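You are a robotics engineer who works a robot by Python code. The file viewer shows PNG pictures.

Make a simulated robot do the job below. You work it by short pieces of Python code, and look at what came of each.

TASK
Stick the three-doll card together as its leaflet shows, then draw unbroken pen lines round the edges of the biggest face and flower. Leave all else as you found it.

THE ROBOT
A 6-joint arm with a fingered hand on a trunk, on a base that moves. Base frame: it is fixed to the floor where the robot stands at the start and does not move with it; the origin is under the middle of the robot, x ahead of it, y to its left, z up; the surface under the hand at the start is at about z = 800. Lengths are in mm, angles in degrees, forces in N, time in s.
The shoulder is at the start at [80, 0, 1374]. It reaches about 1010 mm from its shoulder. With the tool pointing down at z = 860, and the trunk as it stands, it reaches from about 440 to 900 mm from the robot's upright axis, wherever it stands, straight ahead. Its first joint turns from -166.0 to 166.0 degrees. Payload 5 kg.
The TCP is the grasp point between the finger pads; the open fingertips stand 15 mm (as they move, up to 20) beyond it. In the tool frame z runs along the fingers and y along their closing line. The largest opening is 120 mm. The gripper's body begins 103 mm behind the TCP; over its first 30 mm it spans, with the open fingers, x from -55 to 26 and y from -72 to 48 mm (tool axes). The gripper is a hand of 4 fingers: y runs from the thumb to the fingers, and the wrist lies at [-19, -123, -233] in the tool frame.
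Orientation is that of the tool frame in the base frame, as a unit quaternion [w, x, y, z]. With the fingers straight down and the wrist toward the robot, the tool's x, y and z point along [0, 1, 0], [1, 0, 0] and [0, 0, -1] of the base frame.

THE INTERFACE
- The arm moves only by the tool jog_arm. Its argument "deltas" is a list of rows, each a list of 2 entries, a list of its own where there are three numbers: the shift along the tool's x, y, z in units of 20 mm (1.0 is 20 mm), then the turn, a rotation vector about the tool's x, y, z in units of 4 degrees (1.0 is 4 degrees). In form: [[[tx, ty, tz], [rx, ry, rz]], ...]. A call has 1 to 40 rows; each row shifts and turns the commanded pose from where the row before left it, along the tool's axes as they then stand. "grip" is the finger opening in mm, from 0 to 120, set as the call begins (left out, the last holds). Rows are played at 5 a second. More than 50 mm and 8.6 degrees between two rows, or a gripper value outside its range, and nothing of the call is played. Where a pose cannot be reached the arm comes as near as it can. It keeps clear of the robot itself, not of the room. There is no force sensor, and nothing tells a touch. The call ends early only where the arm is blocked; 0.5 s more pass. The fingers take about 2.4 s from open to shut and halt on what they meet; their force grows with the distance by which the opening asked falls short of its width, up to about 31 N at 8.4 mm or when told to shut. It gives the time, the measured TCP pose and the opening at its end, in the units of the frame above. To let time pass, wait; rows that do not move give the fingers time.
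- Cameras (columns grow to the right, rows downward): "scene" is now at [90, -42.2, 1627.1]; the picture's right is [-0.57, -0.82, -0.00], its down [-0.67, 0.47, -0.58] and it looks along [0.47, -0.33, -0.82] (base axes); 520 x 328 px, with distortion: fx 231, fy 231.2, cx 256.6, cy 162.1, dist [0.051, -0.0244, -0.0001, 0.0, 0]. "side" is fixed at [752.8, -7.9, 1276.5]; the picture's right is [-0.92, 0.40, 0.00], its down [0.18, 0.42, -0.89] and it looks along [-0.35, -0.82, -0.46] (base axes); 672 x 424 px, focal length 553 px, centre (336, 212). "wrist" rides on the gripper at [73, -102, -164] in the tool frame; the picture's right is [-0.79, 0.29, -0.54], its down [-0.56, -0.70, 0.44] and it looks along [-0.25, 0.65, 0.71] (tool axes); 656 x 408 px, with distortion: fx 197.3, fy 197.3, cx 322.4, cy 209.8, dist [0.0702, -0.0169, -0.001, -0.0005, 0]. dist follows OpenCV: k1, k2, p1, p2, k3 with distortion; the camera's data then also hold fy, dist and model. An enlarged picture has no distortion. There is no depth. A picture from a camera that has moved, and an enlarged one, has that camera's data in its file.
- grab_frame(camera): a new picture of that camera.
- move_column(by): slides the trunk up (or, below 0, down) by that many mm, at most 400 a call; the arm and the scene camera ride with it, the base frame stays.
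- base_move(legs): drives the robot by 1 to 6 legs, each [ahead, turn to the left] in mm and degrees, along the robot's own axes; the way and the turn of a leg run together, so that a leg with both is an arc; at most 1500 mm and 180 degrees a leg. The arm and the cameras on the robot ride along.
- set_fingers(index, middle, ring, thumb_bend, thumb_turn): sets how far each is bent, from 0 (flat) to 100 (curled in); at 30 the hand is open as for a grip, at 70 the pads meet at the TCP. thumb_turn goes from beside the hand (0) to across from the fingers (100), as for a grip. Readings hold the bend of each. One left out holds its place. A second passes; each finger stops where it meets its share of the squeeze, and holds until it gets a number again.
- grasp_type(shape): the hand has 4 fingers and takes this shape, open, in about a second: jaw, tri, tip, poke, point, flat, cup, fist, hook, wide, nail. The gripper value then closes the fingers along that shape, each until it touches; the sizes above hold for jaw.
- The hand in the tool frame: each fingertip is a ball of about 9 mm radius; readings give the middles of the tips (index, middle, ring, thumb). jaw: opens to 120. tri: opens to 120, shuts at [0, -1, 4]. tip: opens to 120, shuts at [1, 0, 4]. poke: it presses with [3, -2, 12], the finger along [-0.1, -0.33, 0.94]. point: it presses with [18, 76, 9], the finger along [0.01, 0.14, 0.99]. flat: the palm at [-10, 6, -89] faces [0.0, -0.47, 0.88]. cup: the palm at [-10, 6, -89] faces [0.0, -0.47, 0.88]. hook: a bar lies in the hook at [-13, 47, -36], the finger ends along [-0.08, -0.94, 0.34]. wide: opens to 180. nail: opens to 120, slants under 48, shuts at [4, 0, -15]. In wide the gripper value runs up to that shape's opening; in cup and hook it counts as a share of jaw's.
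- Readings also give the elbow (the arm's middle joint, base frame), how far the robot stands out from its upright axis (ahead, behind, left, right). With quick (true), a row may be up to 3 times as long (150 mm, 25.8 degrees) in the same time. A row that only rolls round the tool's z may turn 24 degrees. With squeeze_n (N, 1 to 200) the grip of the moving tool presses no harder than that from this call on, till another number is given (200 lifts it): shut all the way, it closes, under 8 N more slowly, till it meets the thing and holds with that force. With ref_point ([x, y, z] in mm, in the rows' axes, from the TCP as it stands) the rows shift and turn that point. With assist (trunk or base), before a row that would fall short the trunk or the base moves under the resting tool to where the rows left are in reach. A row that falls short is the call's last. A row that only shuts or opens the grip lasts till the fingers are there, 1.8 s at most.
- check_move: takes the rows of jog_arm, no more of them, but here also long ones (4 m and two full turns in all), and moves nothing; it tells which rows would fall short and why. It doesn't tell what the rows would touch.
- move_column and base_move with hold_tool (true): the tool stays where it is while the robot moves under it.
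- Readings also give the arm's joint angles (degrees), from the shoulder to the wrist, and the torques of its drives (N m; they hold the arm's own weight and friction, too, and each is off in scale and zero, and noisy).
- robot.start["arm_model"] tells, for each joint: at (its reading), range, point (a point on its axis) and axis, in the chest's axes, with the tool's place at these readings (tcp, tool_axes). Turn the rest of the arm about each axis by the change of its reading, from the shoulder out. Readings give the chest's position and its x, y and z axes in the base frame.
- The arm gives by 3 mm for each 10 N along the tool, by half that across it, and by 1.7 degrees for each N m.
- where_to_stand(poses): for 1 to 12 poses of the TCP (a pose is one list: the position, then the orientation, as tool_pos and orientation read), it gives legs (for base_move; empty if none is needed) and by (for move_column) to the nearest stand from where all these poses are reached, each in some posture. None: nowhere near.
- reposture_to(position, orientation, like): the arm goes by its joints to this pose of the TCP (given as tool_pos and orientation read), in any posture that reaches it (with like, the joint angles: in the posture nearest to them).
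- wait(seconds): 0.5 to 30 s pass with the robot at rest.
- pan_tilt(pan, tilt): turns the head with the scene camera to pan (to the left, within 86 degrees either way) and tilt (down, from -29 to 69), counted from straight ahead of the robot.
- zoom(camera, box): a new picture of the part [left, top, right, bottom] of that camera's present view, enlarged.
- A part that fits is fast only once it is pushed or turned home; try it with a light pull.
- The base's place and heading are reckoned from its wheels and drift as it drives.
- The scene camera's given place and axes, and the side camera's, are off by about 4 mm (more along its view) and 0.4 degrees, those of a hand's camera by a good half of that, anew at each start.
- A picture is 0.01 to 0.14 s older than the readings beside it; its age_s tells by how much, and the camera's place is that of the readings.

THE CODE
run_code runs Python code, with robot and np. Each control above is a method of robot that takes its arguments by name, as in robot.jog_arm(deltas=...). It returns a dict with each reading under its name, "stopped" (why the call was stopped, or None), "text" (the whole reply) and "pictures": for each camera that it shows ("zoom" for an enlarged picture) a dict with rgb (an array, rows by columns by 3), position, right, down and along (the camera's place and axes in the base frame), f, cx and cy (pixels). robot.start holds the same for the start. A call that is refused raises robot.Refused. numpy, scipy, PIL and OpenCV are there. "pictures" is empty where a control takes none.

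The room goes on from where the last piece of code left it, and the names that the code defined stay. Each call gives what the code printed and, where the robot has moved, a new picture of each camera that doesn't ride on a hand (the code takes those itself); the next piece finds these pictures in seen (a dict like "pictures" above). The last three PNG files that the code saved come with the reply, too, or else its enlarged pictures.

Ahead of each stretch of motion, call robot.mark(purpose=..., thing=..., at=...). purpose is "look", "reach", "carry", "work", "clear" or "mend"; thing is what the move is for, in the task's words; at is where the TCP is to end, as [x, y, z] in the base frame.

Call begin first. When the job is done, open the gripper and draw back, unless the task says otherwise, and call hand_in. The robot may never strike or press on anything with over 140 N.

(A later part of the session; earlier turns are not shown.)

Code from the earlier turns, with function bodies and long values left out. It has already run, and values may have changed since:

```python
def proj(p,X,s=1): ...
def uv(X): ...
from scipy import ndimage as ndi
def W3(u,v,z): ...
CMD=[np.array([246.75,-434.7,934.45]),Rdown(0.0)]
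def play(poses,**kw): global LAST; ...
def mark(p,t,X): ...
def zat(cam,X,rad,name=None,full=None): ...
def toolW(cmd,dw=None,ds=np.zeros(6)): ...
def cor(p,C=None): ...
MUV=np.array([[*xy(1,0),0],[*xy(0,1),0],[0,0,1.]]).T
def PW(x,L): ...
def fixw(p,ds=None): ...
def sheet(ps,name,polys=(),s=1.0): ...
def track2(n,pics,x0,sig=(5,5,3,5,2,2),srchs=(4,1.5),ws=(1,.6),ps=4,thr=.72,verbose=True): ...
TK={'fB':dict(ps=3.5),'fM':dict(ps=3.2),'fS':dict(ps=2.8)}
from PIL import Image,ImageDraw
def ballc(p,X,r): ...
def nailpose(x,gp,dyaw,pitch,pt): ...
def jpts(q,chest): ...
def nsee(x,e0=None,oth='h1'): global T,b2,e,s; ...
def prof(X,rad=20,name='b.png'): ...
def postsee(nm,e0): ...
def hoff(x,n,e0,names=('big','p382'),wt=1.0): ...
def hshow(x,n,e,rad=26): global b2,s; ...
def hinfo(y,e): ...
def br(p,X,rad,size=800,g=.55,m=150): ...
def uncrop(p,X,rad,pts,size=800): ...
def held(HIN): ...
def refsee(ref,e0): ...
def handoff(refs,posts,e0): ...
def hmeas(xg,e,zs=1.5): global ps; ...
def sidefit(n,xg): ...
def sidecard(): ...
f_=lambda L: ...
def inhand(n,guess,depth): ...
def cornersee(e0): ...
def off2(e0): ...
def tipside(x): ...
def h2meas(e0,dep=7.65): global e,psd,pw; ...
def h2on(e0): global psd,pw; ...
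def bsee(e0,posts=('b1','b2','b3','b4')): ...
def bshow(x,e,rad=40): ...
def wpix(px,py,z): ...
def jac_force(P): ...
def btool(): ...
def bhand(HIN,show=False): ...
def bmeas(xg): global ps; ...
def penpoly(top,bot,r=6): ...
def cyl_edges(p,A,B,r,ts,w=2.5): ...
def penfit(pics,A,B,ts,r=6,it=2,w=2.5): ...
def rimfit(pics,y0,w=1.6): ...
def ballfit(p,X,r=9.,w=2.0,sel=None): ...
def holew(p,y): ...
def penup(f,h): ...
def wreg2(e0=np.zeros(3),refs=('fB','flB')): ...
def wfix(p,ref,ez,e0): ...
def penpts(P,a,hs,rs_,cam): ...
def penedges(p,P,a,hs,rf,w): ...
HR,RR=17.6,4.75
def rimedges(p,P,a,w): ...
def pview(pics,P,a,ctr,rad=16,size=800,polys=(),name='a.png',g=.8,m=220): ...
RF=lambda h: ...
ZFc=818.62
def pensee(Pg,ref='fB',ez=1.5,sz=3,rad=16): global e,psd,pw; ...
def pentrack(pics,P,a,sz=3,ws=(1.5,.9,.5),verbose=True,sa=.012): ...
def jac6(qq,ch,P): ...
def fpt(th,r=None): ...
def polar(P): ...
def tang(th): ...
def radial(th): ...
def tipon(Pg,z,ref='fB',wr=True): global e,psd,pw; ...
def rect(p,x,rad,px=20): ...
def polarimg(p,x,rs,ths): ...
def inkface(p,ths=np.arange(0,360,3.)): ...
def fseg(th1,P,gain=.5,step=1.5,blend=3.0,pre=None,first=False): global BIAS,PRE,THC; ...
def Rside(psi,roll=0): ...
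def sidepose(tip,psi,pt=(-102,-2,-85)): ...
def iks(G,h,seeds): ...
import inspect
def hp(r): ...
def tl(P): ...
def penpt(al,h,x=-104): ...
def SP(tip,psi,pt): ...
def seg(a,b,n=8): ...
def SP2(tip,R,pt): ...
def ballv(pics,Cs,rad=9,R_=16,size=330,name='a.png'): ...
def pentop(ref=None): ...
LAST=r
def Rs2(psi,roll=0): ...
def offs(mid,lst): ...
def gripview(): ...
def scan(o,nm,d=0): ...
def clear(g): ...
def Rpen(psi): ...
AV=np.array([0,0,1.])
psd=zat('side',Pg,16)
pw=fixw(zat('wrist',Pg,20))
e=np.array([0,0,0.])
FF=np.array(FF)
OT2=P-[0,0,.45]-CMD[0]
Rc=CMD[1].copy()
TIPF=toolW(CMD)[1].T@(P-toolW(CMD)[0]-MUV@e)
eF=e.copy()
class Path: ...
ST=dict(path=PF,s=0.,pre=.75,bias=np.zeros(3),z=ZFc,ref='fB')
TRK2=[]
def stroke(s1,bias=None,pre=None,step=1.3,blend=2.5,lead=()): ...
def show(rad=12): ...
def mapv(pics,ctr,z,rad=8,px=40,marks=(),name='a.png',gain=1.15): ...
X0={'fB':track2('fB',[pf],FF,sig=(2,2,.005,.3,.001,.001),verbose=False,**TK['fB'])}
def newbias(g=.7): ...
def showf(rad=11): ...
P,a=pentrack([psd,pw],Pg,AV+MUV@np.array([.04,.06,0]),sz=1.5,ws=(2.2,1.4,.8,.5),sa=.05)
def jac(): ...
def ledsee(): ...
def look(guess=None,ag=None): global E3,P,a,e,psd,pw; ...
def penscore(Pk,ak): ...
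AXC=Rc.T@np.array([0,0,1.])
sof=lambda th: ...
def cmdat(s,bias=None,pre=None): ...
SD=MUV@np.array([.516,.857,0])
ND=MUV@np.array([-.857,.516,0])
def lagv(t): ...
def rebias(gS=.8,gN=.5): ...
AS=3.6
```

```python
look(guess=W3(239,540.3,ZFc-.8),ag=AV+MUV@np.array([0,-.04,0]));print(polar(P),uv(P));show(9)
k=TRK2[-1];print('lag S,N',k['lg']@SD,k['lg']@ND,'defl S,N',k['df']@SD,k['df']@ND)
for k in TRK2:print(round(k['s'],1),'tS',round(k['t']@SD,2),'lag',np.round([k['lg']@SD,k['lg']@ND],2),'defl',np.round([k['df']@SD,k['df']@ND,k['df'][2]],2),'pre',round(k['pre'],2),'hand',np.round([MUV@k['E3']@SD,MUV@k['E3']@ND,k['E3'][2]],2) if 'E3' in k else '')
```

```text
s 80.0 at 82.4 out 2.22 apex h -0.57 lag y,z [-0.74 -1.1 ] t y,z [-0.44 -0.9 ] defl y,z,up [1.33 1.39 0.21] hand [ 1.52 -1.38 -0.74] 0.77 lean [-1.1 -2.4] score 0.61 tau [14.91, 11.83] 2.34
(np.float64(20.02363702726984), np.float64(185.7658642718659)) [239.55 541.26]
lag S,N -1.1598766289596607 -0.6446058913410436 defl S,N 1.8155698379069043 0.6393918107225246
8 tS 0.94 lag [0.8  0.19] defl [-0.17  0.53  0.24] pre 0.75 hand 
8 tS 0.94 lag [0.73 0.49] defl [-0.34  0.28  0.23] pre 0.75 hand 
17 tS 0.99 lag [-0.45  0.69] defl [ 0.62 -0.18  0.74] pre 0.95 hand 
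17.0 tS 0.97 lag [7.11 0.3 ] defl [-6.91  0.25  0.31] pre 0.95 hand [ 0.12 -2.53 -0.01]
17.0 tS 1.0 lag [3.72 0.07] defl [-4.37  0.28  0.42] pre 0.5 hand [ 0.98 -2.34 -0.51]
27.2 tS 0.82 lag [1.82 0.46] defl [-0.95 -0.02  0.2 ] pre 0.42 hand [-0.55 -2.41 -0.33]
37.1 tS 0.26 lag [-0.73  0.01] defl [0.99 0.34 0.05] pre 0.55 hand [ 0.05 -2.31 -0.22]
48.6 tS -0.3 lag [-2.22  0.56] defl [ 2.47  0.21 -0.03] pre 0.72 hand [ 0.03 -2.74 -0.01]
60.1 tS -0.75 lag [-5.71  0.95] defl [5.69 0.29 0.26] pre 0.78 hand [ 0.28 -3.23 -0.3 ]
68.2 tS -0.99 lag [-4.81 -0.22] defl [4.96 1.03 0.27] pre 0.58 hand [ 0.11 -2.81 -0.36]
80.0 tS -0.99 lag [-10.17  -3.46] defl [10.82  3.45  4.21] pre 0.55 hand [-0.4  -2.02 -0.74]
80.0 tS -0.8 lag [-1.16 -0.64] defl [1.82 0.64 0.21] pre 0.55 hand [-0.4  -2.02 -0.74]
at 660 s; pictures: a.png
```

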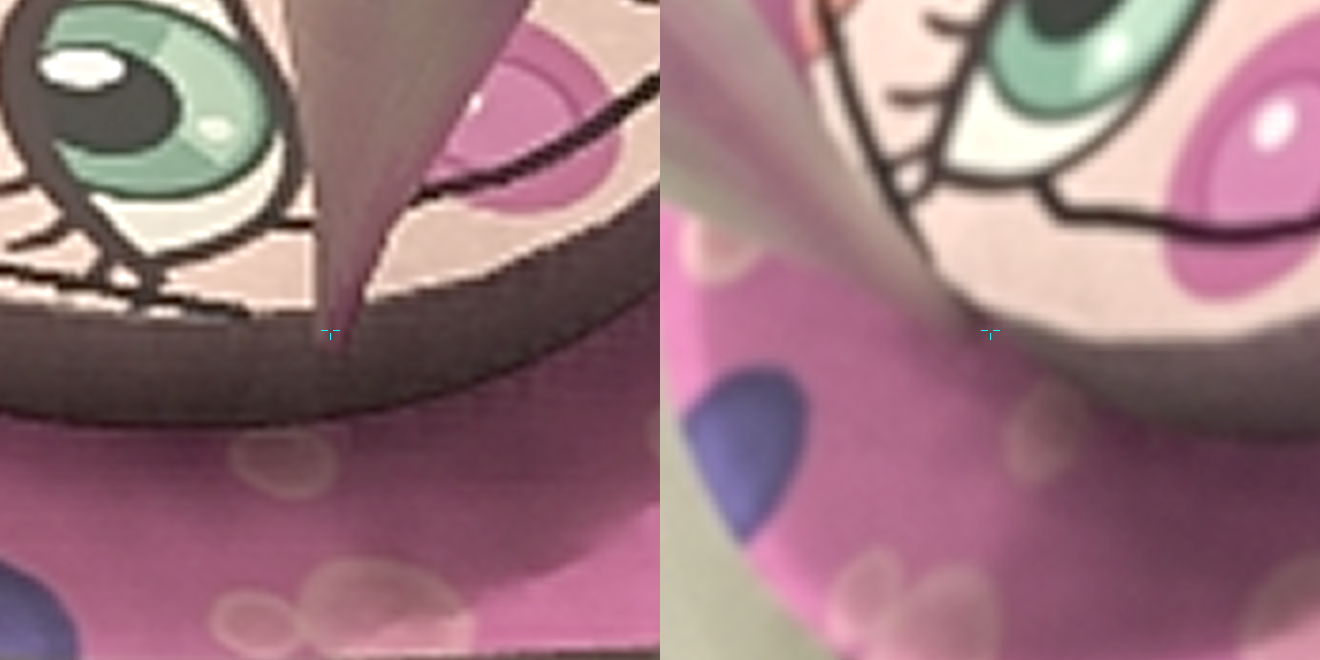

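```python
xq,tab=inkface(psd);print([(int(a_),round(float(b_),1)) for a_,b_,c_ in tab if c_<.6 and 120<a_<184])
L0=fpt(163,18.5);free=W3(239.5,541.1,ZFc-.75)
tgt=CMD[0]+(L0+[0,0,.75]-free)
mark('mend','pen line round the big face',tgt)
up=CMD[0]+[0,0,2.2];play([(CMD[0]+[0,0,1.2],Rc),(up,Rc),((up+tgt)/2+[0,0,.4],Rc),(tgt+[0,0,.3],Rc),(tgt,Rc),(tgt,Rc)])
ST['s']=sof(523);look(guess=L0+[0,0,.75],ag=AV+MUV@np.array([0,-.04,0]));print(polar(P));show(9)
k=TRK2[-1];print('lag S,N',k['lg']@SD,k['lg']@ND,'defl S,N',k['df']@SD,k['df']@ND,'free apex at pre=0',P[2]-ZFc-(CMD[0]+OT2)[2]+ZFc)
```

```text
[(123, 18.4), (126, 18.3), (129, 18.1), (132, 18.0), (135, 18.2), (138, 18.3), (141, 18.4), (144, 18.5), (147, 18.6), (150, 18.7), (153, 18.6), (156, 18.6), (159, 18.6), (162, 18.6), (165, 18.6), (168, 18.5), (171, 18.9), (174, 19.1), (177, 19.4), (180, 19.6), (183, 16.5)]
t 660.8 stop None uvz [244.11 541.3 ] 913.7 yaw -57.89 err uvz [-0.09 -1.25] 0.23 rot [-0.29 -0.26  0.14] gap 7.5 tips [7.2, 11.7, 3.8] [0.4, -13.5, 3.0] chest 1309.5 j6 -51.1
s 75.3 at 75.29 out -0.03 apex h 1.59 lag y,z [-1.12 -0.47] t y,z [-0.76 -0.65] defl y,z,up [1.34 1.6  0.29] hand [ 2.26 -1.9  -0.14] 0.48 lean [-0.2 -3.2] score 0.86 tau [14.29, 11.66] 2.18
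(np.float64(17.766934472181052), np.float64(162.8848317521247))
lag S,N -1.212605548500962 0.09369187184460166 defl S,N 1.919520860917574 0.82144759764039 free apex at pre=0 0.6371957261305852
at 661 s; pictures: scene, side, a.png
```

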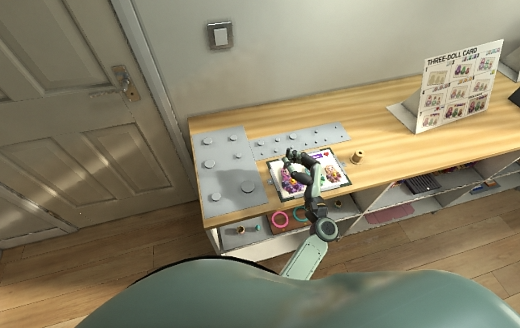

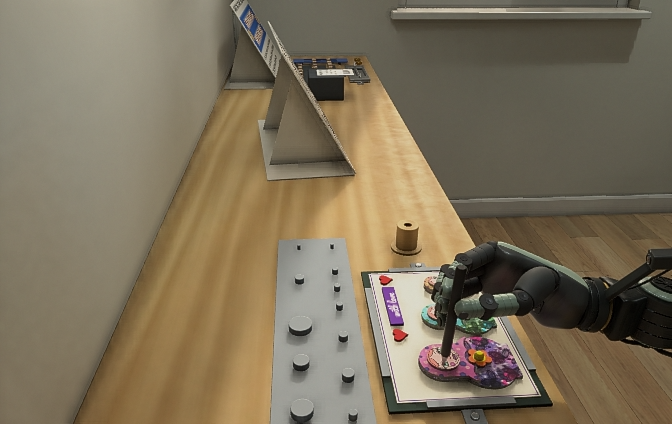

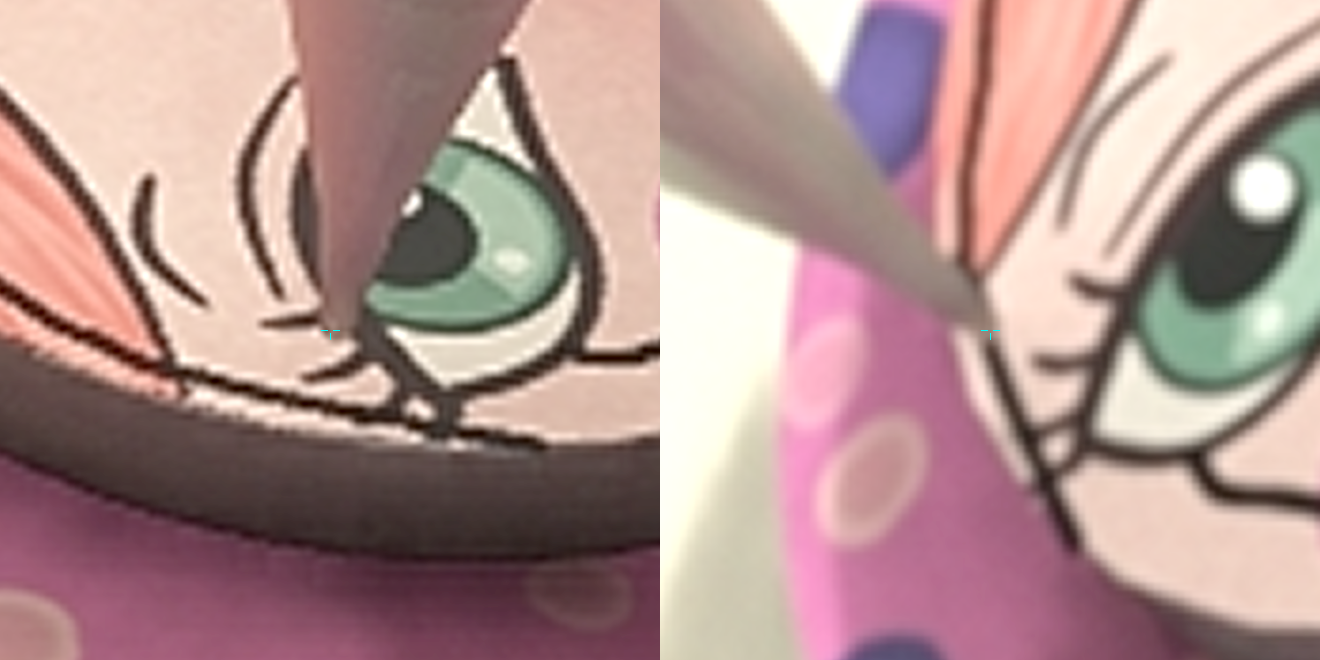

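```python
AS=1.5;ST.update(bias=-1.2*SD-.5*ND,s=sof(523),pre=.85)
c0=CMD[0]+radial(163)*.6;c0[2]=(fpt(163)-OT2)[2]
mark('work','pen line round the big face',cmdat(sof(550)))
stroke(sof(550),pre=.8,lead=[c0+[0,0,.1],c0-[0,0,.6],c0-[0,0,1.0],c0-[0,0,1.0]],blend=4);showf();print(polar(P))
k=TRK2[-1];print('lag S,N',k['lg']@SD,k['lg']@ND,'defl S,N',k['df']@SD,k['df']@ND)
```

```text
t 663.5 stop None uvz [244.22 531.91] 911.4 yaw -57.72 err uvz [ 0.64 -1.06] -0.32 rot [-0.29 -0.33  0.32] gap 7.4 tips [7.2, 11.7, 3.8] [0.4, -13.5, 3.0] chest 1309.5 j6 -52.2
s 83.7 at 80.63 out 0.06 apex h -0.18 lag y,z [-3.2  -4.29] t y,z [-0.53 -0.85] defl y,z,up [2.57 4.75 0.6 ] hand [ 2.65 -0.88 -0.49] 0.92 lean [-0.4 -4.8] score 0.76 tau [13.27, 10.56] 1.92
(np.float64(17.86124252319751), np.float64(180.05138266945892))
lag S,N -4.797466755159904 -2.371416793259029 defl S,N 4.451428738742374 3.0722988296116354
at 664 s; pictures: scene, side, a.png
```

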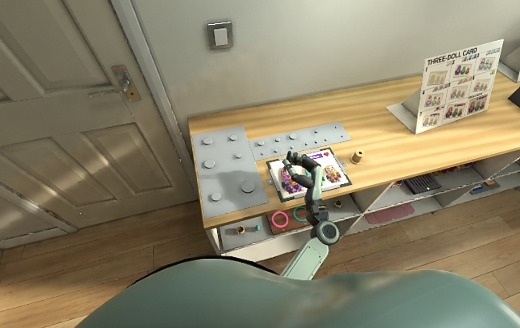

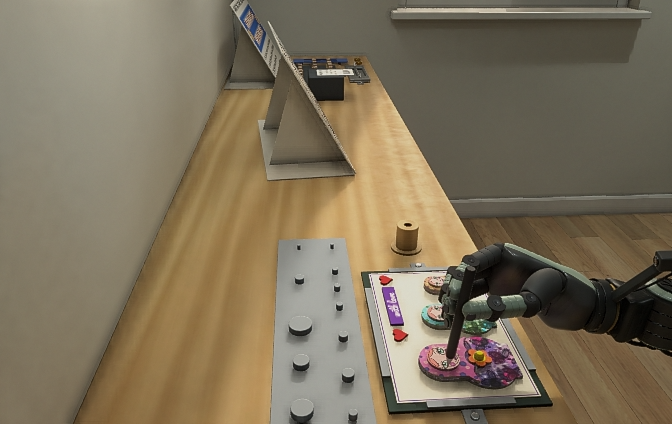

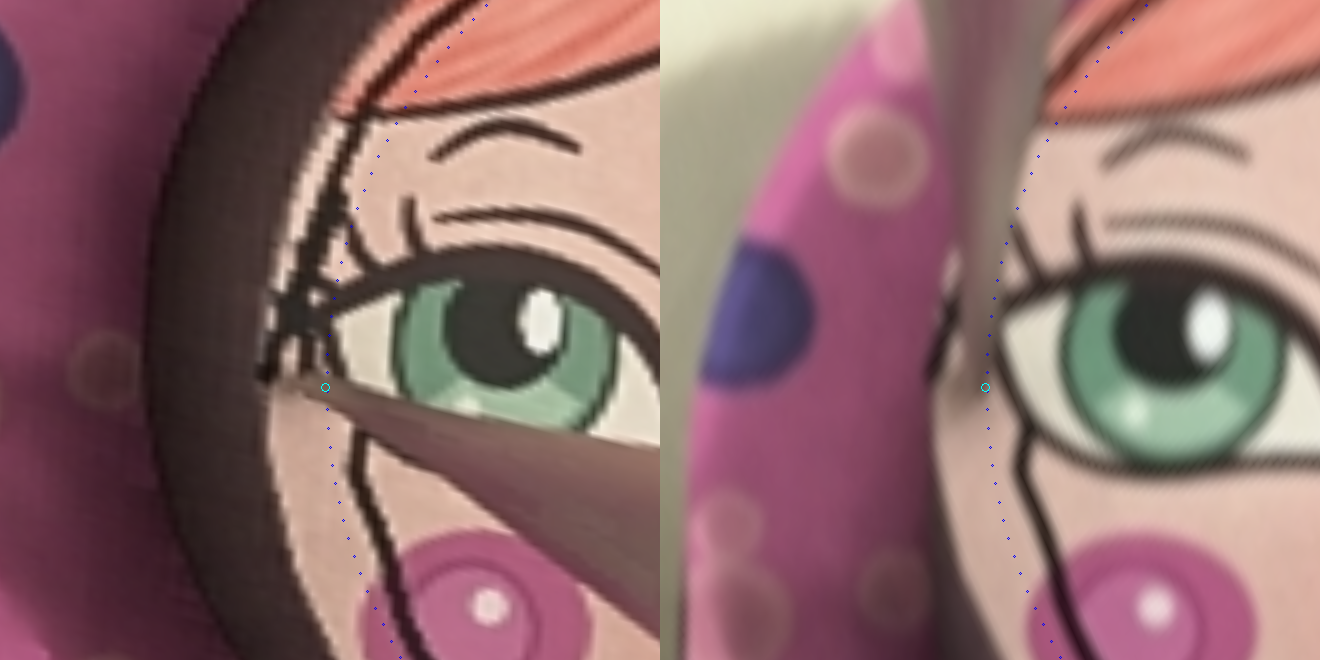

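```python
AS=.7;ST.update(bias=-1.2*SD-1.0*ND)
mark('work','pen line round the big face',cmdat(sof(582)))
stroke(sof(582),pre=.68,blend=2.5);showf();print(polar(P))
k=TRK2[-1];print('lag S,N',k['lg']@SD,k['lg']@ND,'defl S,N',k['df']@SD,k['df']@ND);hp(LAST)
```

```text
t 665.4 stop None uvz [249.29 525.31] 910.7 yaw -57.8 err uvz [0.49 0.63] -1.14 rot [-0.21 -0.25  0.22] gap 7.4 tips [7.2, 11.7, 3.8] [0.4, -13.5, 3.0] chest 1309.5 j6 -53.6
s 93.7 at 89.72 out 0.3 apex h -0.0 lag y,z [-0.25 -5.5 ] t y,z [-0.05 -1.  ] defl y,z,up [0.82 4.92 0.46] hand [ 1.1  -0.62 -0.28] 0.86 lean [ 4.4 -5.4] score 0.48 tau [13.36, 11.16] 2.25
(np.float64(18.099817723985762), np.float64(209.2117617408478))
lag S,N -2.7161821026407744 -4.7912171262913885 defl S,N 2.961568738933435 4.017463251864331
t 665.4 [69.0, 70.0, 71.0, 66.0, 100.0]
  i [7.2, 11.7, 3.8] height 79.2 along 48.7
  m [-13.3, 10.7, 4.0] height 79.8 along 48.0
  r [-35.4, 6.4, -0.8] height 77.6 along 41.9
  th [0.4, -13.5, 3.0] height 90.3 along 26.1
at 665 s; pictures: scene, side, a.png
```

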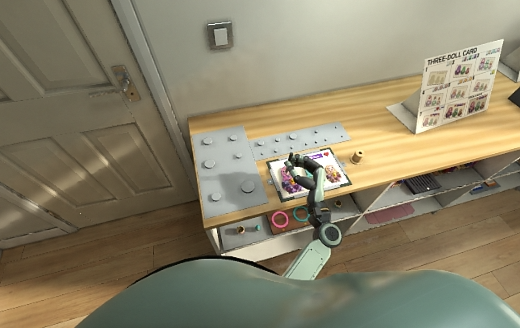

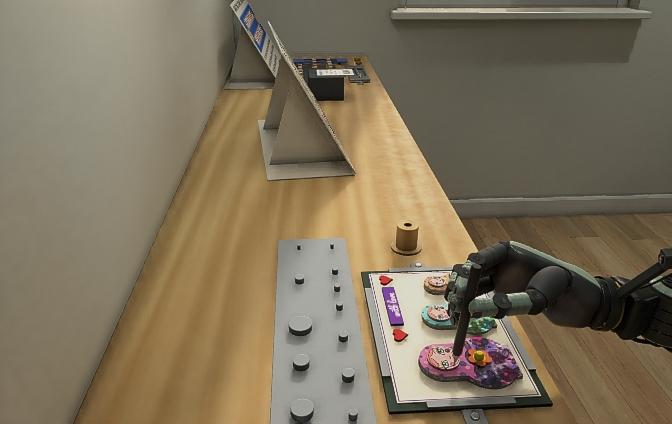

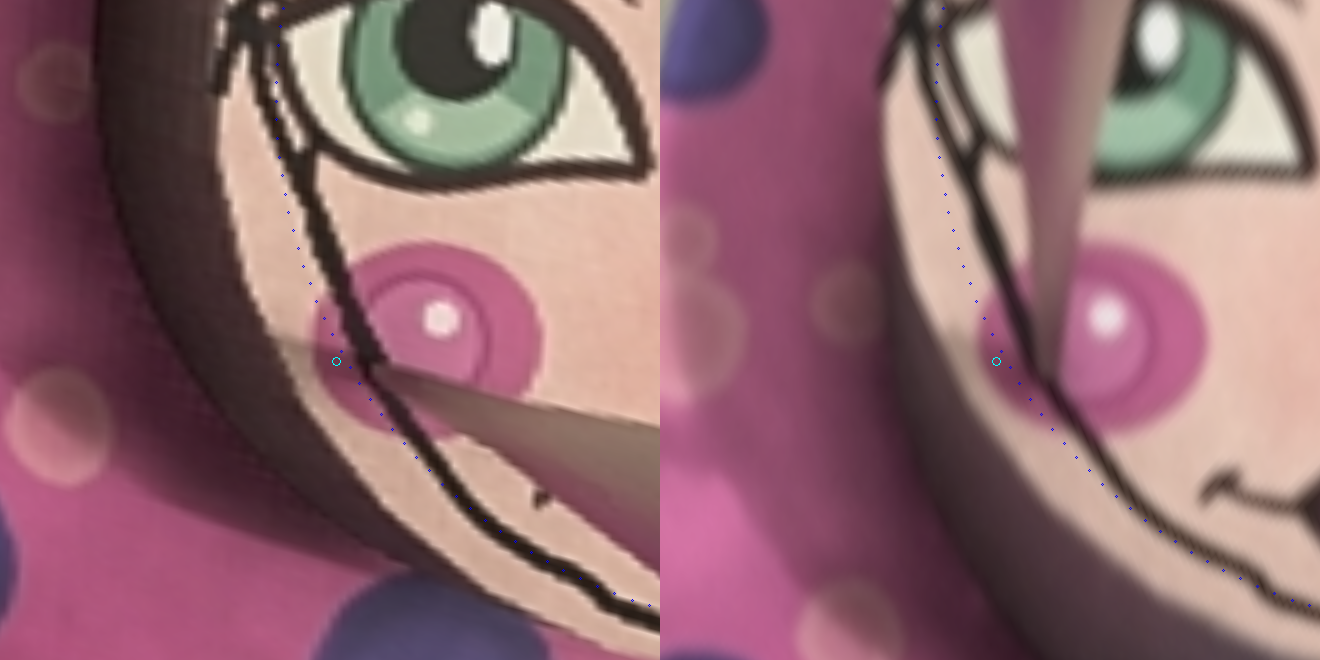

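```python
look(guess=W3(245.3,534.1,ZFc-.2),ag=AV+MUV@np.array([0,-.07,0]));print(polar(P))
k=TRK2[-1];print('lag S,N',k['lg']@SD,k['lg']@ND,'defl S,N',k['df']@SD,k['df']@ND)
mapv([psd,pw],FF[:2],ZFc,rad=22,px=15,marks=[([fpt(t,17.05) for t in range(0,360,4)],'blue',1)])
p1=zat('side',P+[0,0,70],62);p3=zat('wrist',toolW(CMD)[0],45);sheet([p1,p3],'b.png')
```

```text
s 93.7 at 89.72 out 0.25 apex h -0.01 lag y,z [-0.3  -5.45] t y,z [-0.05 -1.  ] defl y,z,up [0.87 4.88 0.44] hand [ 1.1  -0.62 -0.28] 0.86 lean [ 4.3 -5.3] score 0.46 tau [13.36, 11.16] 2.25
(np.float64(18.049428237704777), np.float64(209.34723810831292))
lag S,N -2.7388195383872227 -4.729118633013612 defl S,N 2.982305475852453 3.955917370288153
at 665 s; pictures: a.png, b.png
```

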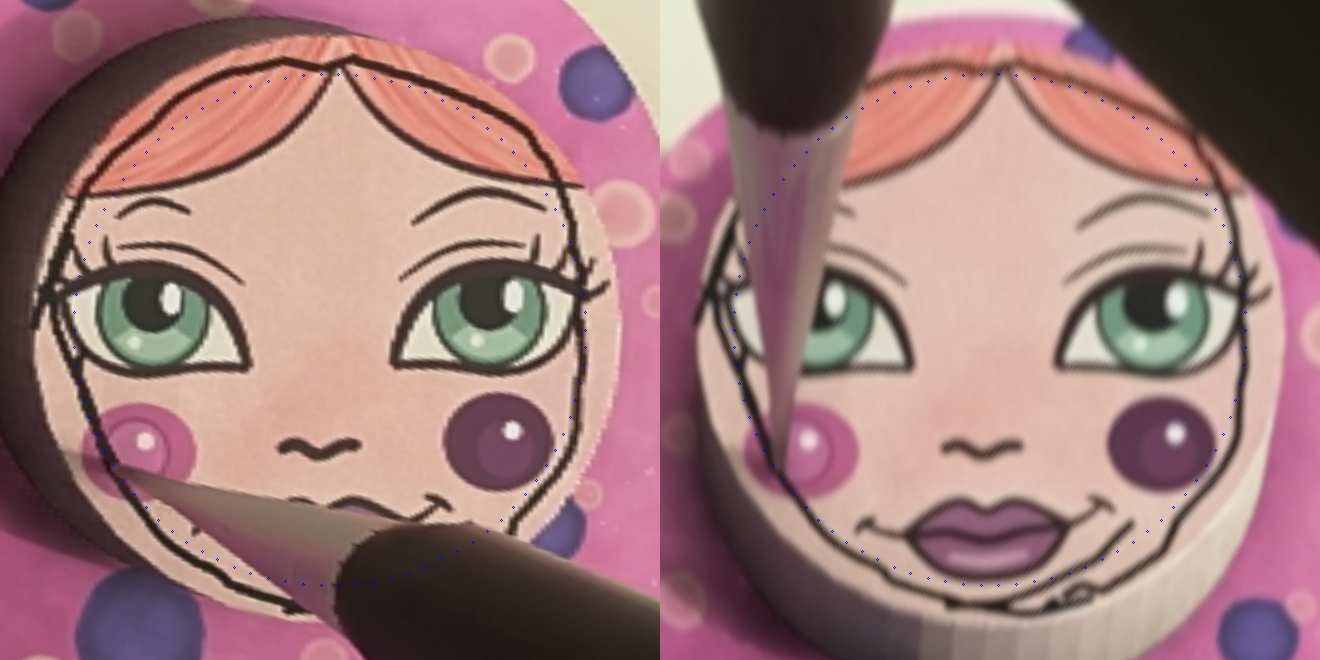

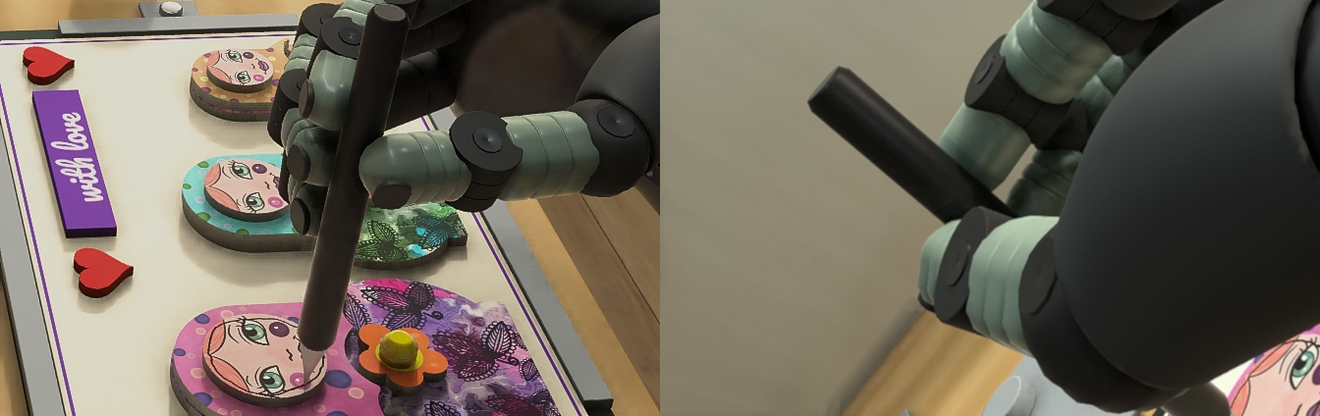

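```python
def look(guess=None,ag=None,air=False):
    global psd,pw,e,P,a,E3
    pa_=ST['path'];Pg=pa_.at(ST['s']);Pg[2]=ST['z']-.25
    psd=zat('side',Pg+[0,0,5],16);pw=zat('wrist',Pg+[0,0,3],20)
    x0=X0[ST['ref']];q=fixw(pw);y=x0.copy();y[:2]-=e[:2];dw=MUV.T@(PW(x0,(0,0))-cor(q)['position']);ST['dw']=dw/dw[2]
    y=track2(ST['ref'],[q],y,sig=(5,5,.01,1,.001,.001),verbose=False,**TK.get(ST['ref'],{}));l=uv(Pg)-x0[:2];dth=np.radians(y[3]-x0[3]);e=np.r_[x0[:2]-y[:2],0];E3,rs,_=ledsee()
    e2=e-.5*dth*np.array([-l[1],l[0],0]);fixw(pw,np.r_[MUV@e2,0,0,0])
    t=pa_.t(ST['s']);car=CMD[0]+OT2;fr=car-ST['free'];fr[2]=ST['z']-.25;Ac=Rc@AXC;cands=[]
    for g0 in([Pg,fr,fr-t*2,fr-t*4,Pg-t*2.5] if guess is None else [guess]):
        a0=Ac+(car-g0)*[1,1,0]/80
        for pics,sz_ in(([psd,pw],2 if air else .6),)+(() if air else (([psd],.001),)):
            try:Pk,ak=pentrack(pics,g0,a0,sz=sz_,ws=(2.2,1.4,.8,.5),sa=.012,verbose=False)
            except Exception as ex:continue
            cands.append((penscore(Pk,ak),len(pics),Pk,ak))
    cands.sort(key=lambda c:-c[0]);sc_,n_,P,a=cands[0];alt=[c for c in cands if c[1]!=n_]
    s_,nerr=pa_.loc(P,ST['s']-1,6);lg=car-P;T=toolW(CMD);df=T[1]@(T[1].T@(P-T[0]-MUV@E3)-TIPF);t=pa_.t(s_);SN=lambda v:np.round([v@SD,v@ND],2)
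    print('s',round(ST['s'],1),'at',round(s_,2),'out',round(nerr,2),'apex h',round(P[2]-ST['z'],2),'| t',SN(t),'lag',SN(lg),'defl',SN(df),round(df[2],2),'hand',SN(MUV@E3),round(E3[2],2),'('+str(round(rs,2))+') pre',round(ST['z']-car[2],2),'lean',np.degrees(uv(a)).round(1),'score',round(sc_,2),n_,'alt',(uv(alt[0][2]-P).round(2),round(alt[0][0],2)) if alt else '','tau5',LAST['joint torques'][4])
    TRK2.append(dict(s=ST['s'],at=s_,out=nerr,P=P.copy(),lg=lg,t=t,df=df,e=e-eF,E3=E3.copy(),pre=ST['z']-car[2],cmd=CMD[0].copy(),R=CMD[1].copy(),a=a.copy()));return s_,nerr
ST['free']=-1.2*SD-.5*ND
look(guess=W3(245.3,534.1,ZFc-.25))
mark('mend','pen line round the big face',CMD[0]+[0,0,.4])
play([(CMD[0]+[0,0,.2],Rc),(CMD[0]+[0,0,.4],Rc),(CMD[0]+[0,0,.4],Rc)]);ST['pre']-=.4
look();showf();print(polar(P))
```

```text
s 93.7 at 90.02 out -0.12 apex h -0.06 | t [-0.48 -0.88] lag [-2.91 -4.29] defl [3.16 3.52] 0.4 hand [ 0.04 -1.26] -0.28 (0.86) pre 0.68 lean [ 3.1 -5.1] score 0.44 2 alt (array([-2.88,  0.47]), np.float64(0.41)) tau5 2.25
t 666.1 stop None uvz [249.29 525.31] 910.7 yaw -57.8 err uvz [0.49 0.63] -1.54 rot [-0.21 -0.25  0.22] gap 7.4 tips [7.2, 11.7, 3.8] [0.4, -13.5, 3.0] chest 1309.5 j6 -53.6
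s 93.7 at 92.12 out 0.51 apex h -0.12 | t [-0.37 -0.93] lag [-1.45 -2.64] defl [1.73 1.97] 0.32 hand [-0.   -1.36] -0.66 (0.88) pre 0.28 lean [ 1.4 -0.7] score 0.49 2 alt (array([-2.82,  2.27]), np.float64(0.45)) tau5 2.21
(np.float64(18.308468899832214), np.float64(217.04109200606408))
at 666 s; pictures: scene, side, a.png
```

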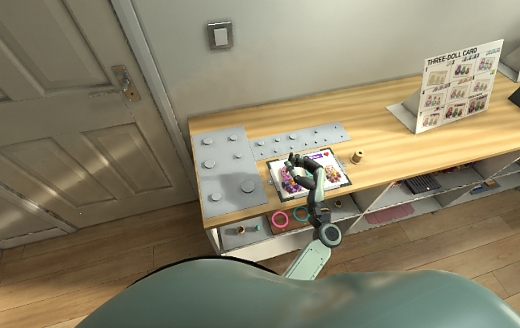

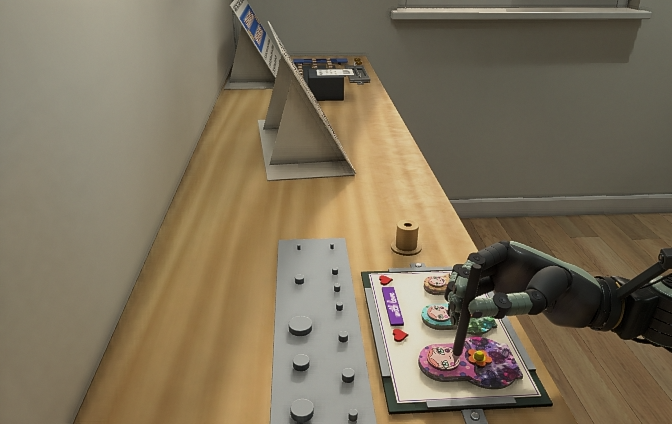

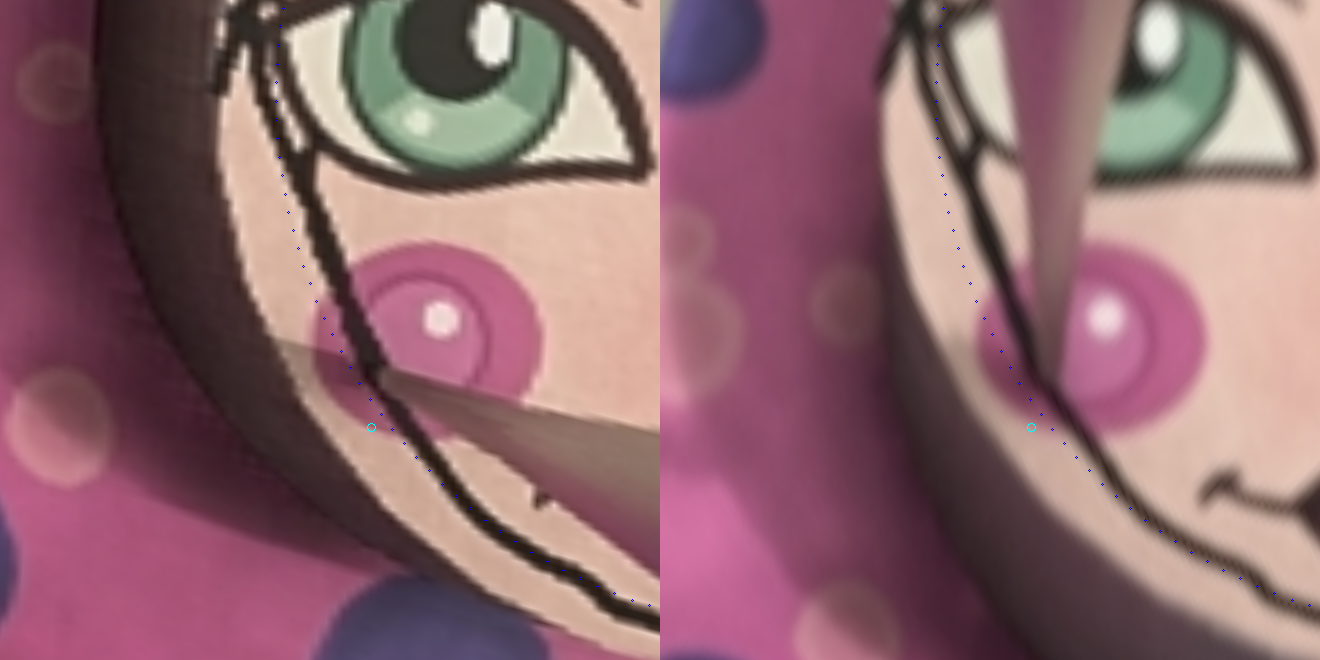

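```python
def penline(p,P,a):
    v=P-cor(p)['position'];sb=np.linalg.norm(np.cross(v/np.linalg.norm(v),a));k=sb*np.tan(np.arcsin(.2554/sb));hs=np.arange(0,45,.5);X,nr=penpts(P,a,hs,None,cor(p)['position']);rr=np.where(hs<17.5,k*hs,np.minimum(5.88,k*hs))
    f=-v+a*(v@a);f/=np.linalg.norm(f);g_=np.cross(a,f);th=np.radians(np.arange(-80,81,5))
    return np.vstack([X+nr*rr[:,None],X-nr*rr[:,None],P+a*17.5+RR*(np.outer(np.cos(th),f)+np.outer(np.sin(th),g_))])
def fitview(P,a,rad=20,name='a.png'):
    ims=[]
    for p in(psd,pw):
        pview([p],P,a,P+a*12,rad=rad,size=660,polys=[(penline(p,P,a),'lime')],name='t.png');ims.append(np.array(Image.open('t.png')))
    Image.fromarray(np.hstack(ims)).save(name)
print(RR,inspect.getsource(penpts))
Pk=W3(245.3,534.1,ZFc-.25);ak=AV+MUV@np.array([0.01,-.09,0]);ak/=np.linalg.norm(ak);fitview(Pk,ak)
import os;os.remove('t.png')
```

```text
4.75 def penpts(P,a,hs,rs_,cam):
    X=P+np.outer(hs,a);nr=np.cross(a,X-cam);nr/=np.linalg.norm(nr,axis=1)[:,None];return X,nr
at 666 s; pictures: a.png
```

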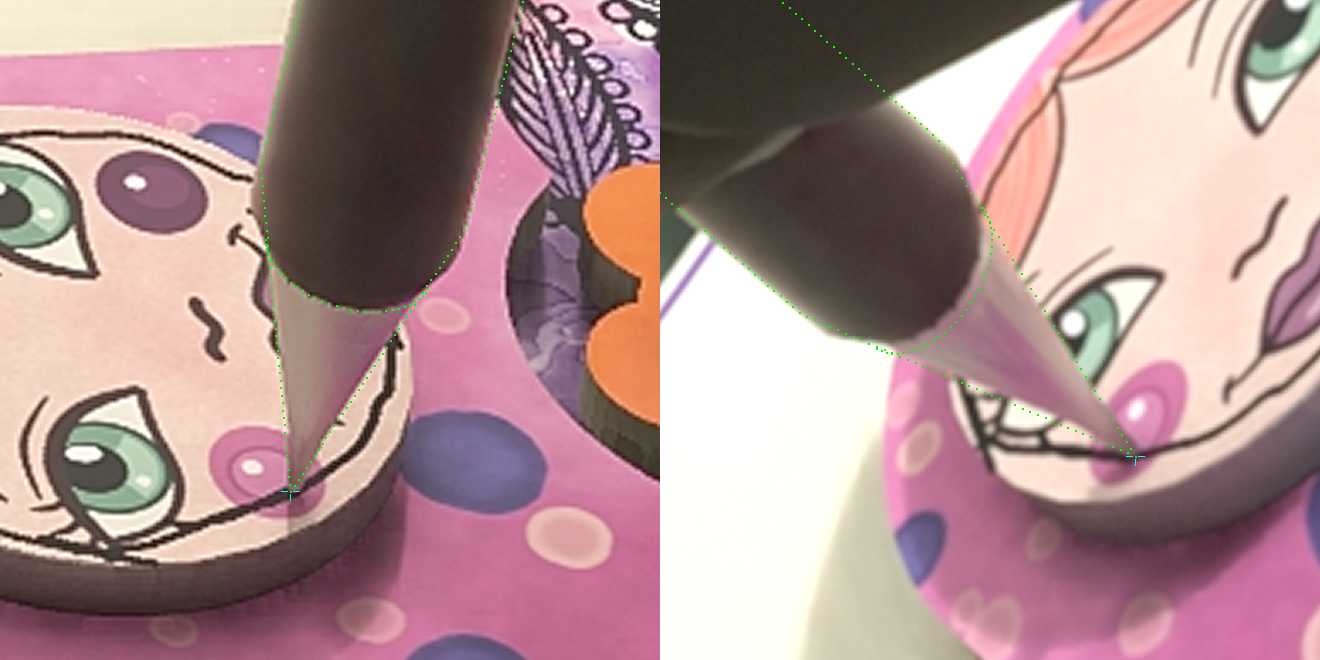

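```python
from scipy.optimize import minimize
def grads(p,X,sg=.22):
    k=cor(p)['f']/np.linalg.norm(X-cor(p)['position']);im=p['rgb'].astype(np.float32);s_=max(.8,sg*k)
    return [np.stack([ndi.gaussian_filter(im[...,c],s_,order=o)*k for c in range(3)],-1) for o in((0,1),(1,0))]
def outline(p,P,a):
    c=cor(p);side=p['cam']=='side';v=P-c['position'];vn=v/np.linalg.norm(v);sb=np.linalg.norm(np.cross(vn,a));k=sb*np.tan(np.arcsin(.2554/sb));nr=np.cross(a,vn)/sb
    hc=np.arange(1.2,15.5,.6);hb=np.arange(23,40,1.2) if side else np.arange(21.5,27,.8);f=-vn+a*(vn@a);f/=np.linalg.norm(f);g_=np.cross(a,f);th=np.radians(np.arange(-60,61,8))
    Q=[];N=[];ty=[]
    for sg in(-1,1):
        Q+=[P+np.outer(hc,a)+sg*np.outer(.17+(k-.008)*hc,nr),P+np.outer(hb,a)+sg*5.88*nr];N+=[np.tile(sg*nr-k*a/sb**2,(len(hc),1)),np.tile(sg*nr,(len(hb),1))];ty+=[0]*len(hc)+[1]*len(hb)
    rr=np.outer(np.cos(th),f)+np.outer(np.sin(th),g_);Q.append(P+a*(17.5 if side else 17.8)+RR*rr);N.append(rr*.5-a);ty+=[2]*len(th)
    Q=np.vstack(Q);N=np.vstack(N);w=proj(c,Q);n2=proj(c,Q+.1*N)-w;return w,n2/np.linalg.norm(n2,axis=1)[:,None],np.array(ty)
def escore(G,w,n2,ty):
    sh=w.shape[:-1];x_=w[...,0].ravel()-.5;y_=w[...,1].ravel()-.5;H,W=G[0].shape[:2];x_=np.clip(x_,0,W-1.001);y_=np.clip(y_,0,H-1.001);i=x_.astype(int);j=y_.astype(int);fx=(x_-i)[:,None];fy=(y_-j)[:,None]
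    S=lambda A:((A[j,i]*(1-fx)+A[j,i+1]*fx)*(1-fy)+(A[j+1,i]*(1-fx)+A[j+1,i+1]*fx)*fy).reshape(*sh,3)
    gx,gy=S(G[0]),S(G[1]);gn=gx*n2[:,0,None]+gy*n2[:,1,None];gt=-gx*n2[:,1,None]+gy*n2[:,0,None]
    m=np.where(ty==0,np.sqrt((gn**2).mean(-1)),np.clip(gn.mean(-1),0,None));m=np.clip(m-np.sqrt((gt**2).mean(-1)),0,None);return (m/(m+60)).mean(-1)
def penfind(pics,g0,piv,z,sz=.15,rng=6):
    Gs=[grads(p,g0) for p in pics];Gc=[grads(p,g0,.4) for p in pics];ax=lambda P:(piv-P)/np.linalg.norm(piv-P);g0=np.r_[g0[:2],z]
    gr=np.arange(-rng,rng+.01,.3);zs=[0] if sz<.5 else np.arange(-2*sz,2*sz+.01,.35);D=np.array([(x_,y_,z_) for x_ in gr for y_ in gr for z_ in zs]);tot=0
    for p,G in zip(pics,Gc):
        w,n2,ty=outline(p,g0,ax(g0));J=np.stack([outline(p,g0+d,ax(g0+d))[0]-w for d in np.eye(3)]);tot=tot+escore(G,w+np.einsum('nk,kpc->npc',D,J),n2,ty)
    out=[];idx=np.argsort(-tot);st=[]
    for i in idx[:200]:
        if all(np.linalg.norm(D[i]-s_)>1 for s_ in st):st.append(D[i])
        if len(st)==3:break
    for d in st:
        def un(y):P=g0+y[:3];a=piv+np.r_[y[3:]*4,0]-P;return P,a/np.linalg.norm(a)
        f=lambda y:-sum(escore(G,*outline(p,*un(y))) for p,G in zip(pics,Gs))+.004*((y[2]/sz)**2+(y[3]*4/1.5)**2+(y[4]*4/1.5)**2)
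        y0=np.r_[d,0,0];s_=minimize(f,y0,method='Nelder-Mead',options=dict(initial_simplex=np.vstack([y0,y0+np.eye(5)*.25]),xatol=.02,fatol=1e-4));out.append((-s_.fun,*un(s_.x)))
    out.sort(key=lambda o:-o[0]);sec=[o[0] for o in out[1:] if np.linalg.norm(o[1]-out[0][1])>.6];return out[0][1],out[0][2],out[0][0],(sec[0] if sec else 0)
PIVT=Rc.T@(OT2+87*(AV+MUV@np.array([0,-.023,0])))
def look(air=None):
    global psd,pw,e,P,a,E3
    pa_=ST['path'];car=CMD[0]+OT2;Pg=car-ST['free'];Pg[2]=ST['z']-.25 if air is None else ST['z']+air
    psd=zat('side',Pg+[0,0,8],16);pw=zat('wrist',Pg+[0,0,3],20)
    x0=X0[ST['ref']];q=fixw(pw);y=x0.copy();y[:2]-=e[:2];dw=MUV.T@(PW(x0,(0,0))-cor(q)['position']);ST['dw']=dw/dw[2]
    y=track2(ST['ref'],[q],y,sig=(5,5,.01,1,.001,.001),verbose=False,**TK.get(ST['ref'],{}));l=uv(Pg)-x0[:2];dth=np.radians(y[3]-x0[3]);e=np.r_[x0[:2]-y[:2],0];E3,rs,_=ledsee()
    e2=e-.5*dth*np.array([-l[1],l[0],0]);fixw(pw,np.r_[MUV@e2,0,0,0])
    P,a,sc_,s2=penfind([psd,pw],Pg,CMD[0]+CMD[1]@PIVT,Pg[2],sz=.3 if air is None else 1.,rng=6.5 if air is None else 3)
    s_,nerr=pa_.loc(P,ST['s']-ST.get('back',1),ST.get('win',6));lg=car-P;T=toolW(CMD);df=T[1]@(T[1].T@(P-T[0]-MUV@E3)-TIPF);t=pa_.t(s_);SN=lambda v:np.round([v@SD,v@ND],2)
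    print('s',round(ST['s'],1),'at',round(s_,2),'out',round(nerr,2),'apex h',round(P[2]-ST['z'],2),'| t',SN(t),'lag',SN(lg),'defl',SN(df),round(df[2],2),'hand',SN(MUV@E3),round(E3[2],2),'('+str(round(rs,2))+') pre',round(ST['z']-car[2],2),'lean',np.degrees(uv(a)).round(1),'score',round(sc_,2),round(s2,2),'tau5',LAST['joint torques'][4])
    TRK2.append(dict(s=ST['s'],at=s_,out=nerr,P=P.copy(),lg=lg,t=t,df=df,e=e-eF,E3=E3.copy(),pre=ST['z']-car[2],cmd=CMD[0].copy(),R=CMD[1].copy(),a=a.copy()));return s_,nerr
import time;t_=time.time();look();print(time.time()-t_,uv(P),polar(P));fitview(P,a);os.remove('t.png')
```

```text
s 93.7 at 91.47 out -1.13 apex h 0.03 | t [-0.41 -0.91] lag [-3.2  -2.59] defl [3.49 1.9 ] 0.48 hand [-0.01 -1.34] -0.67 (0.86) pre 0.28 lean [-0.7 -3.7] score 0.85 0.81 tau5 2.21
5.892508506774902 [245.81 533.71] (np.float64(16.671806264357457), np.float64(214.95779345861905))
at 666 s; pictures: a.png
```

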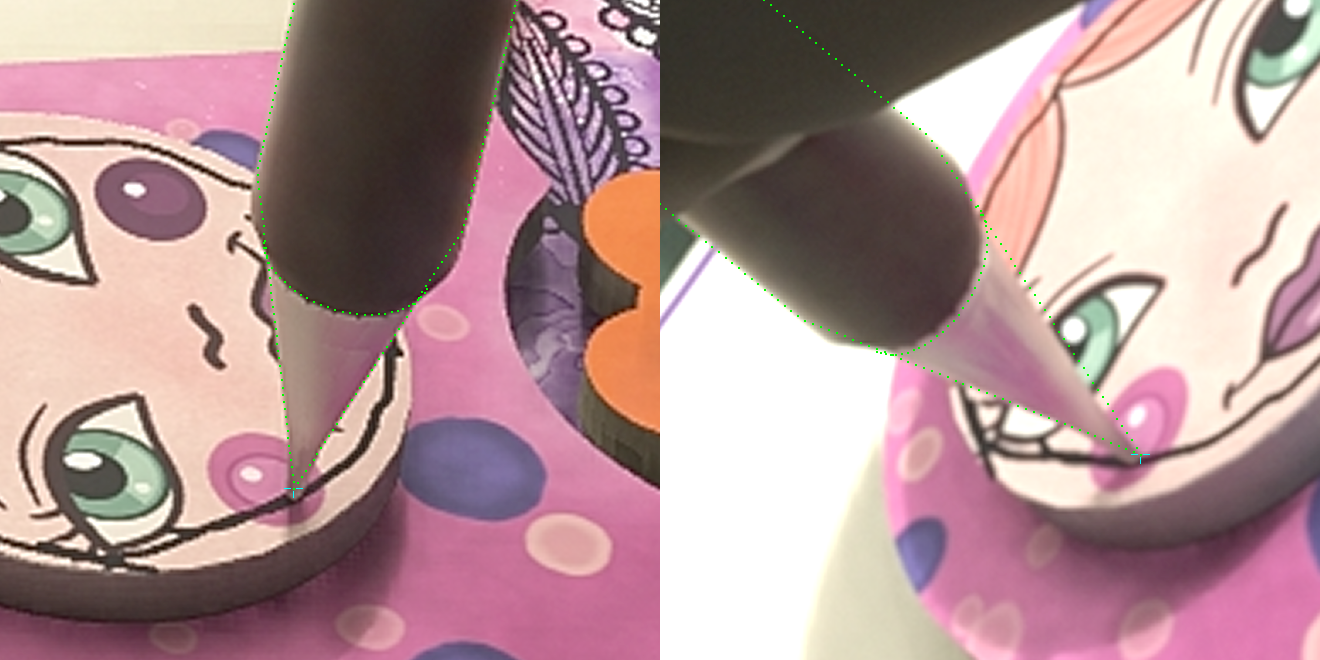

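```python
def penfind(pics,g0,piv,z,sz=.15,rng=6,wts=(1.3,.7)):
    Gs=[grads(p,g0) for p in pics];Gc=[grads(p,g0,.4) for p in pics];ax=lambda P:(piv-P)/np.linalg.norm(piv-P);g0=np.r_[g0[:2],z]
    gr=np.arange(-rng,rng+.01,.3);zs=[0] if sz<.5 else np.arange(-2*sz,2*sz+.01,.35);D=np.array([(x_,y_,z_) for x_ in gr for y_ in gr for z_ in zs]);tot=0
    for p,G,wt in zip(pics,Gc,wts):
        w,n2,ty=outline(p,g0,ax(g0));J=np.stack([outline(p,g0+d,ax(g0+d))[0]-w for d in np.eye(3)]);tot=tot+wt*escore(G,w+np.einsum('nk,kpc->npc',D,J),n2,ty)
    out=[];idx=np.argsort(-tot);st=[]
    for i in idx[:200]:
        if all(np.linalg.norm(D[i]-s_)>.8 for s_ in st):st.append(D[i])
        if len(st)==3:break
    for d in st:
        def un(y):P=g0+y[:3];a=piv+np.r_[y[3:]*4,0]-P;return P,a/np.linalg.norm(a)
        f=lambda y:-sum(wt*escore(G,*outline(p,*un(y))) for p,G,wt in zip(pics,Gs,wts))+.004*((y[2]/sz)**2+(y[3]*4/1.5)**2+(y[4]*4/1.5)**2)
        y0=np.r_[d,0,0];s_=minimize(f,y0,method='Nelder-Mead',options=dict(initial_simplex=np.vstack([y0,y0+np.eye(5)*.25]),xatol=.02,fatol=1e-4));out.append((-s_.fun,*un(s_.x)))
    out.sort(key=lambda o:-o[0]);sec=[o[0] for o in out[1:] if np.linalg.norm(o[1]-out[0][1])>.6];return out[0][1],out[0][2],out[0][0],(sec[0] if sec else 0)
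src=inspect.getsource(look).replace('sz=.3 if','sz=.08 if');exec(src)
look();print(polar(P))
tb=np.arange(214,165,-.5);PB=Path([fpt(t,np.interp(t,[165,204,214],[18.1,18.1,16.9])) for t in tb])
AS,AN=1.6,.8
def lagv(t):return AS*(t@SD)*SD+AN*(t@ND)*ND
ST.update(path=PB,s=0.,bias=-1.3*SD-.3*ND,free=-1.3*SD-.3*ND,pre=.5)
mark('mend','pen line round the big face',cmdat(5.5))
c1=cmdat(0)
stroke(5.5,lead=[CMD[0]+(c1-CMD[0])*f for f in(.3,.6,.85,1)]);showf();print(polar(P))
```

```text
s 93.7 at 91.57 out -1.18 apex h -0.1 | t [-0.4  -0.92] lag [-3.21 -2.5 ] defl [3.51 1.81] 0.35 hand [-0.01 -1.34] -0.67 (0.86) pre 0.28 lean [-0.7 -3.7] score 0.86 0.81 tau5 2.21
(np.float64(16.624284656294307), np.float64(215.23644298705136))
t 668.2 stop None uvz [244.41 533.78] 912.3 yaw -57.79 err uvz [0.21 0.8 ] 0.28 rot [-0.23 -0.08  0.21] gap 7.1 tips [7.2, 11.7, 3.8] [0.4, -13.5, 3.0] chest 1309.5 j6 -52.1
s 5.5 at 8.45 out 1.59 apex h -0.19 | t [0.78 0.63] lag [-3.37 -0.48] defl [3.1  0.62] -0.05 hand [ 0.52 -2.17] -0.14 (0.64) pre 0.5 lean [-1.3 -3.3] score 0.91 0 tau5 2.15
(np.float64(16.507091072693044), np.float64(187.65595986496982))
at 668 s; pictures: scene, side, a.png
```

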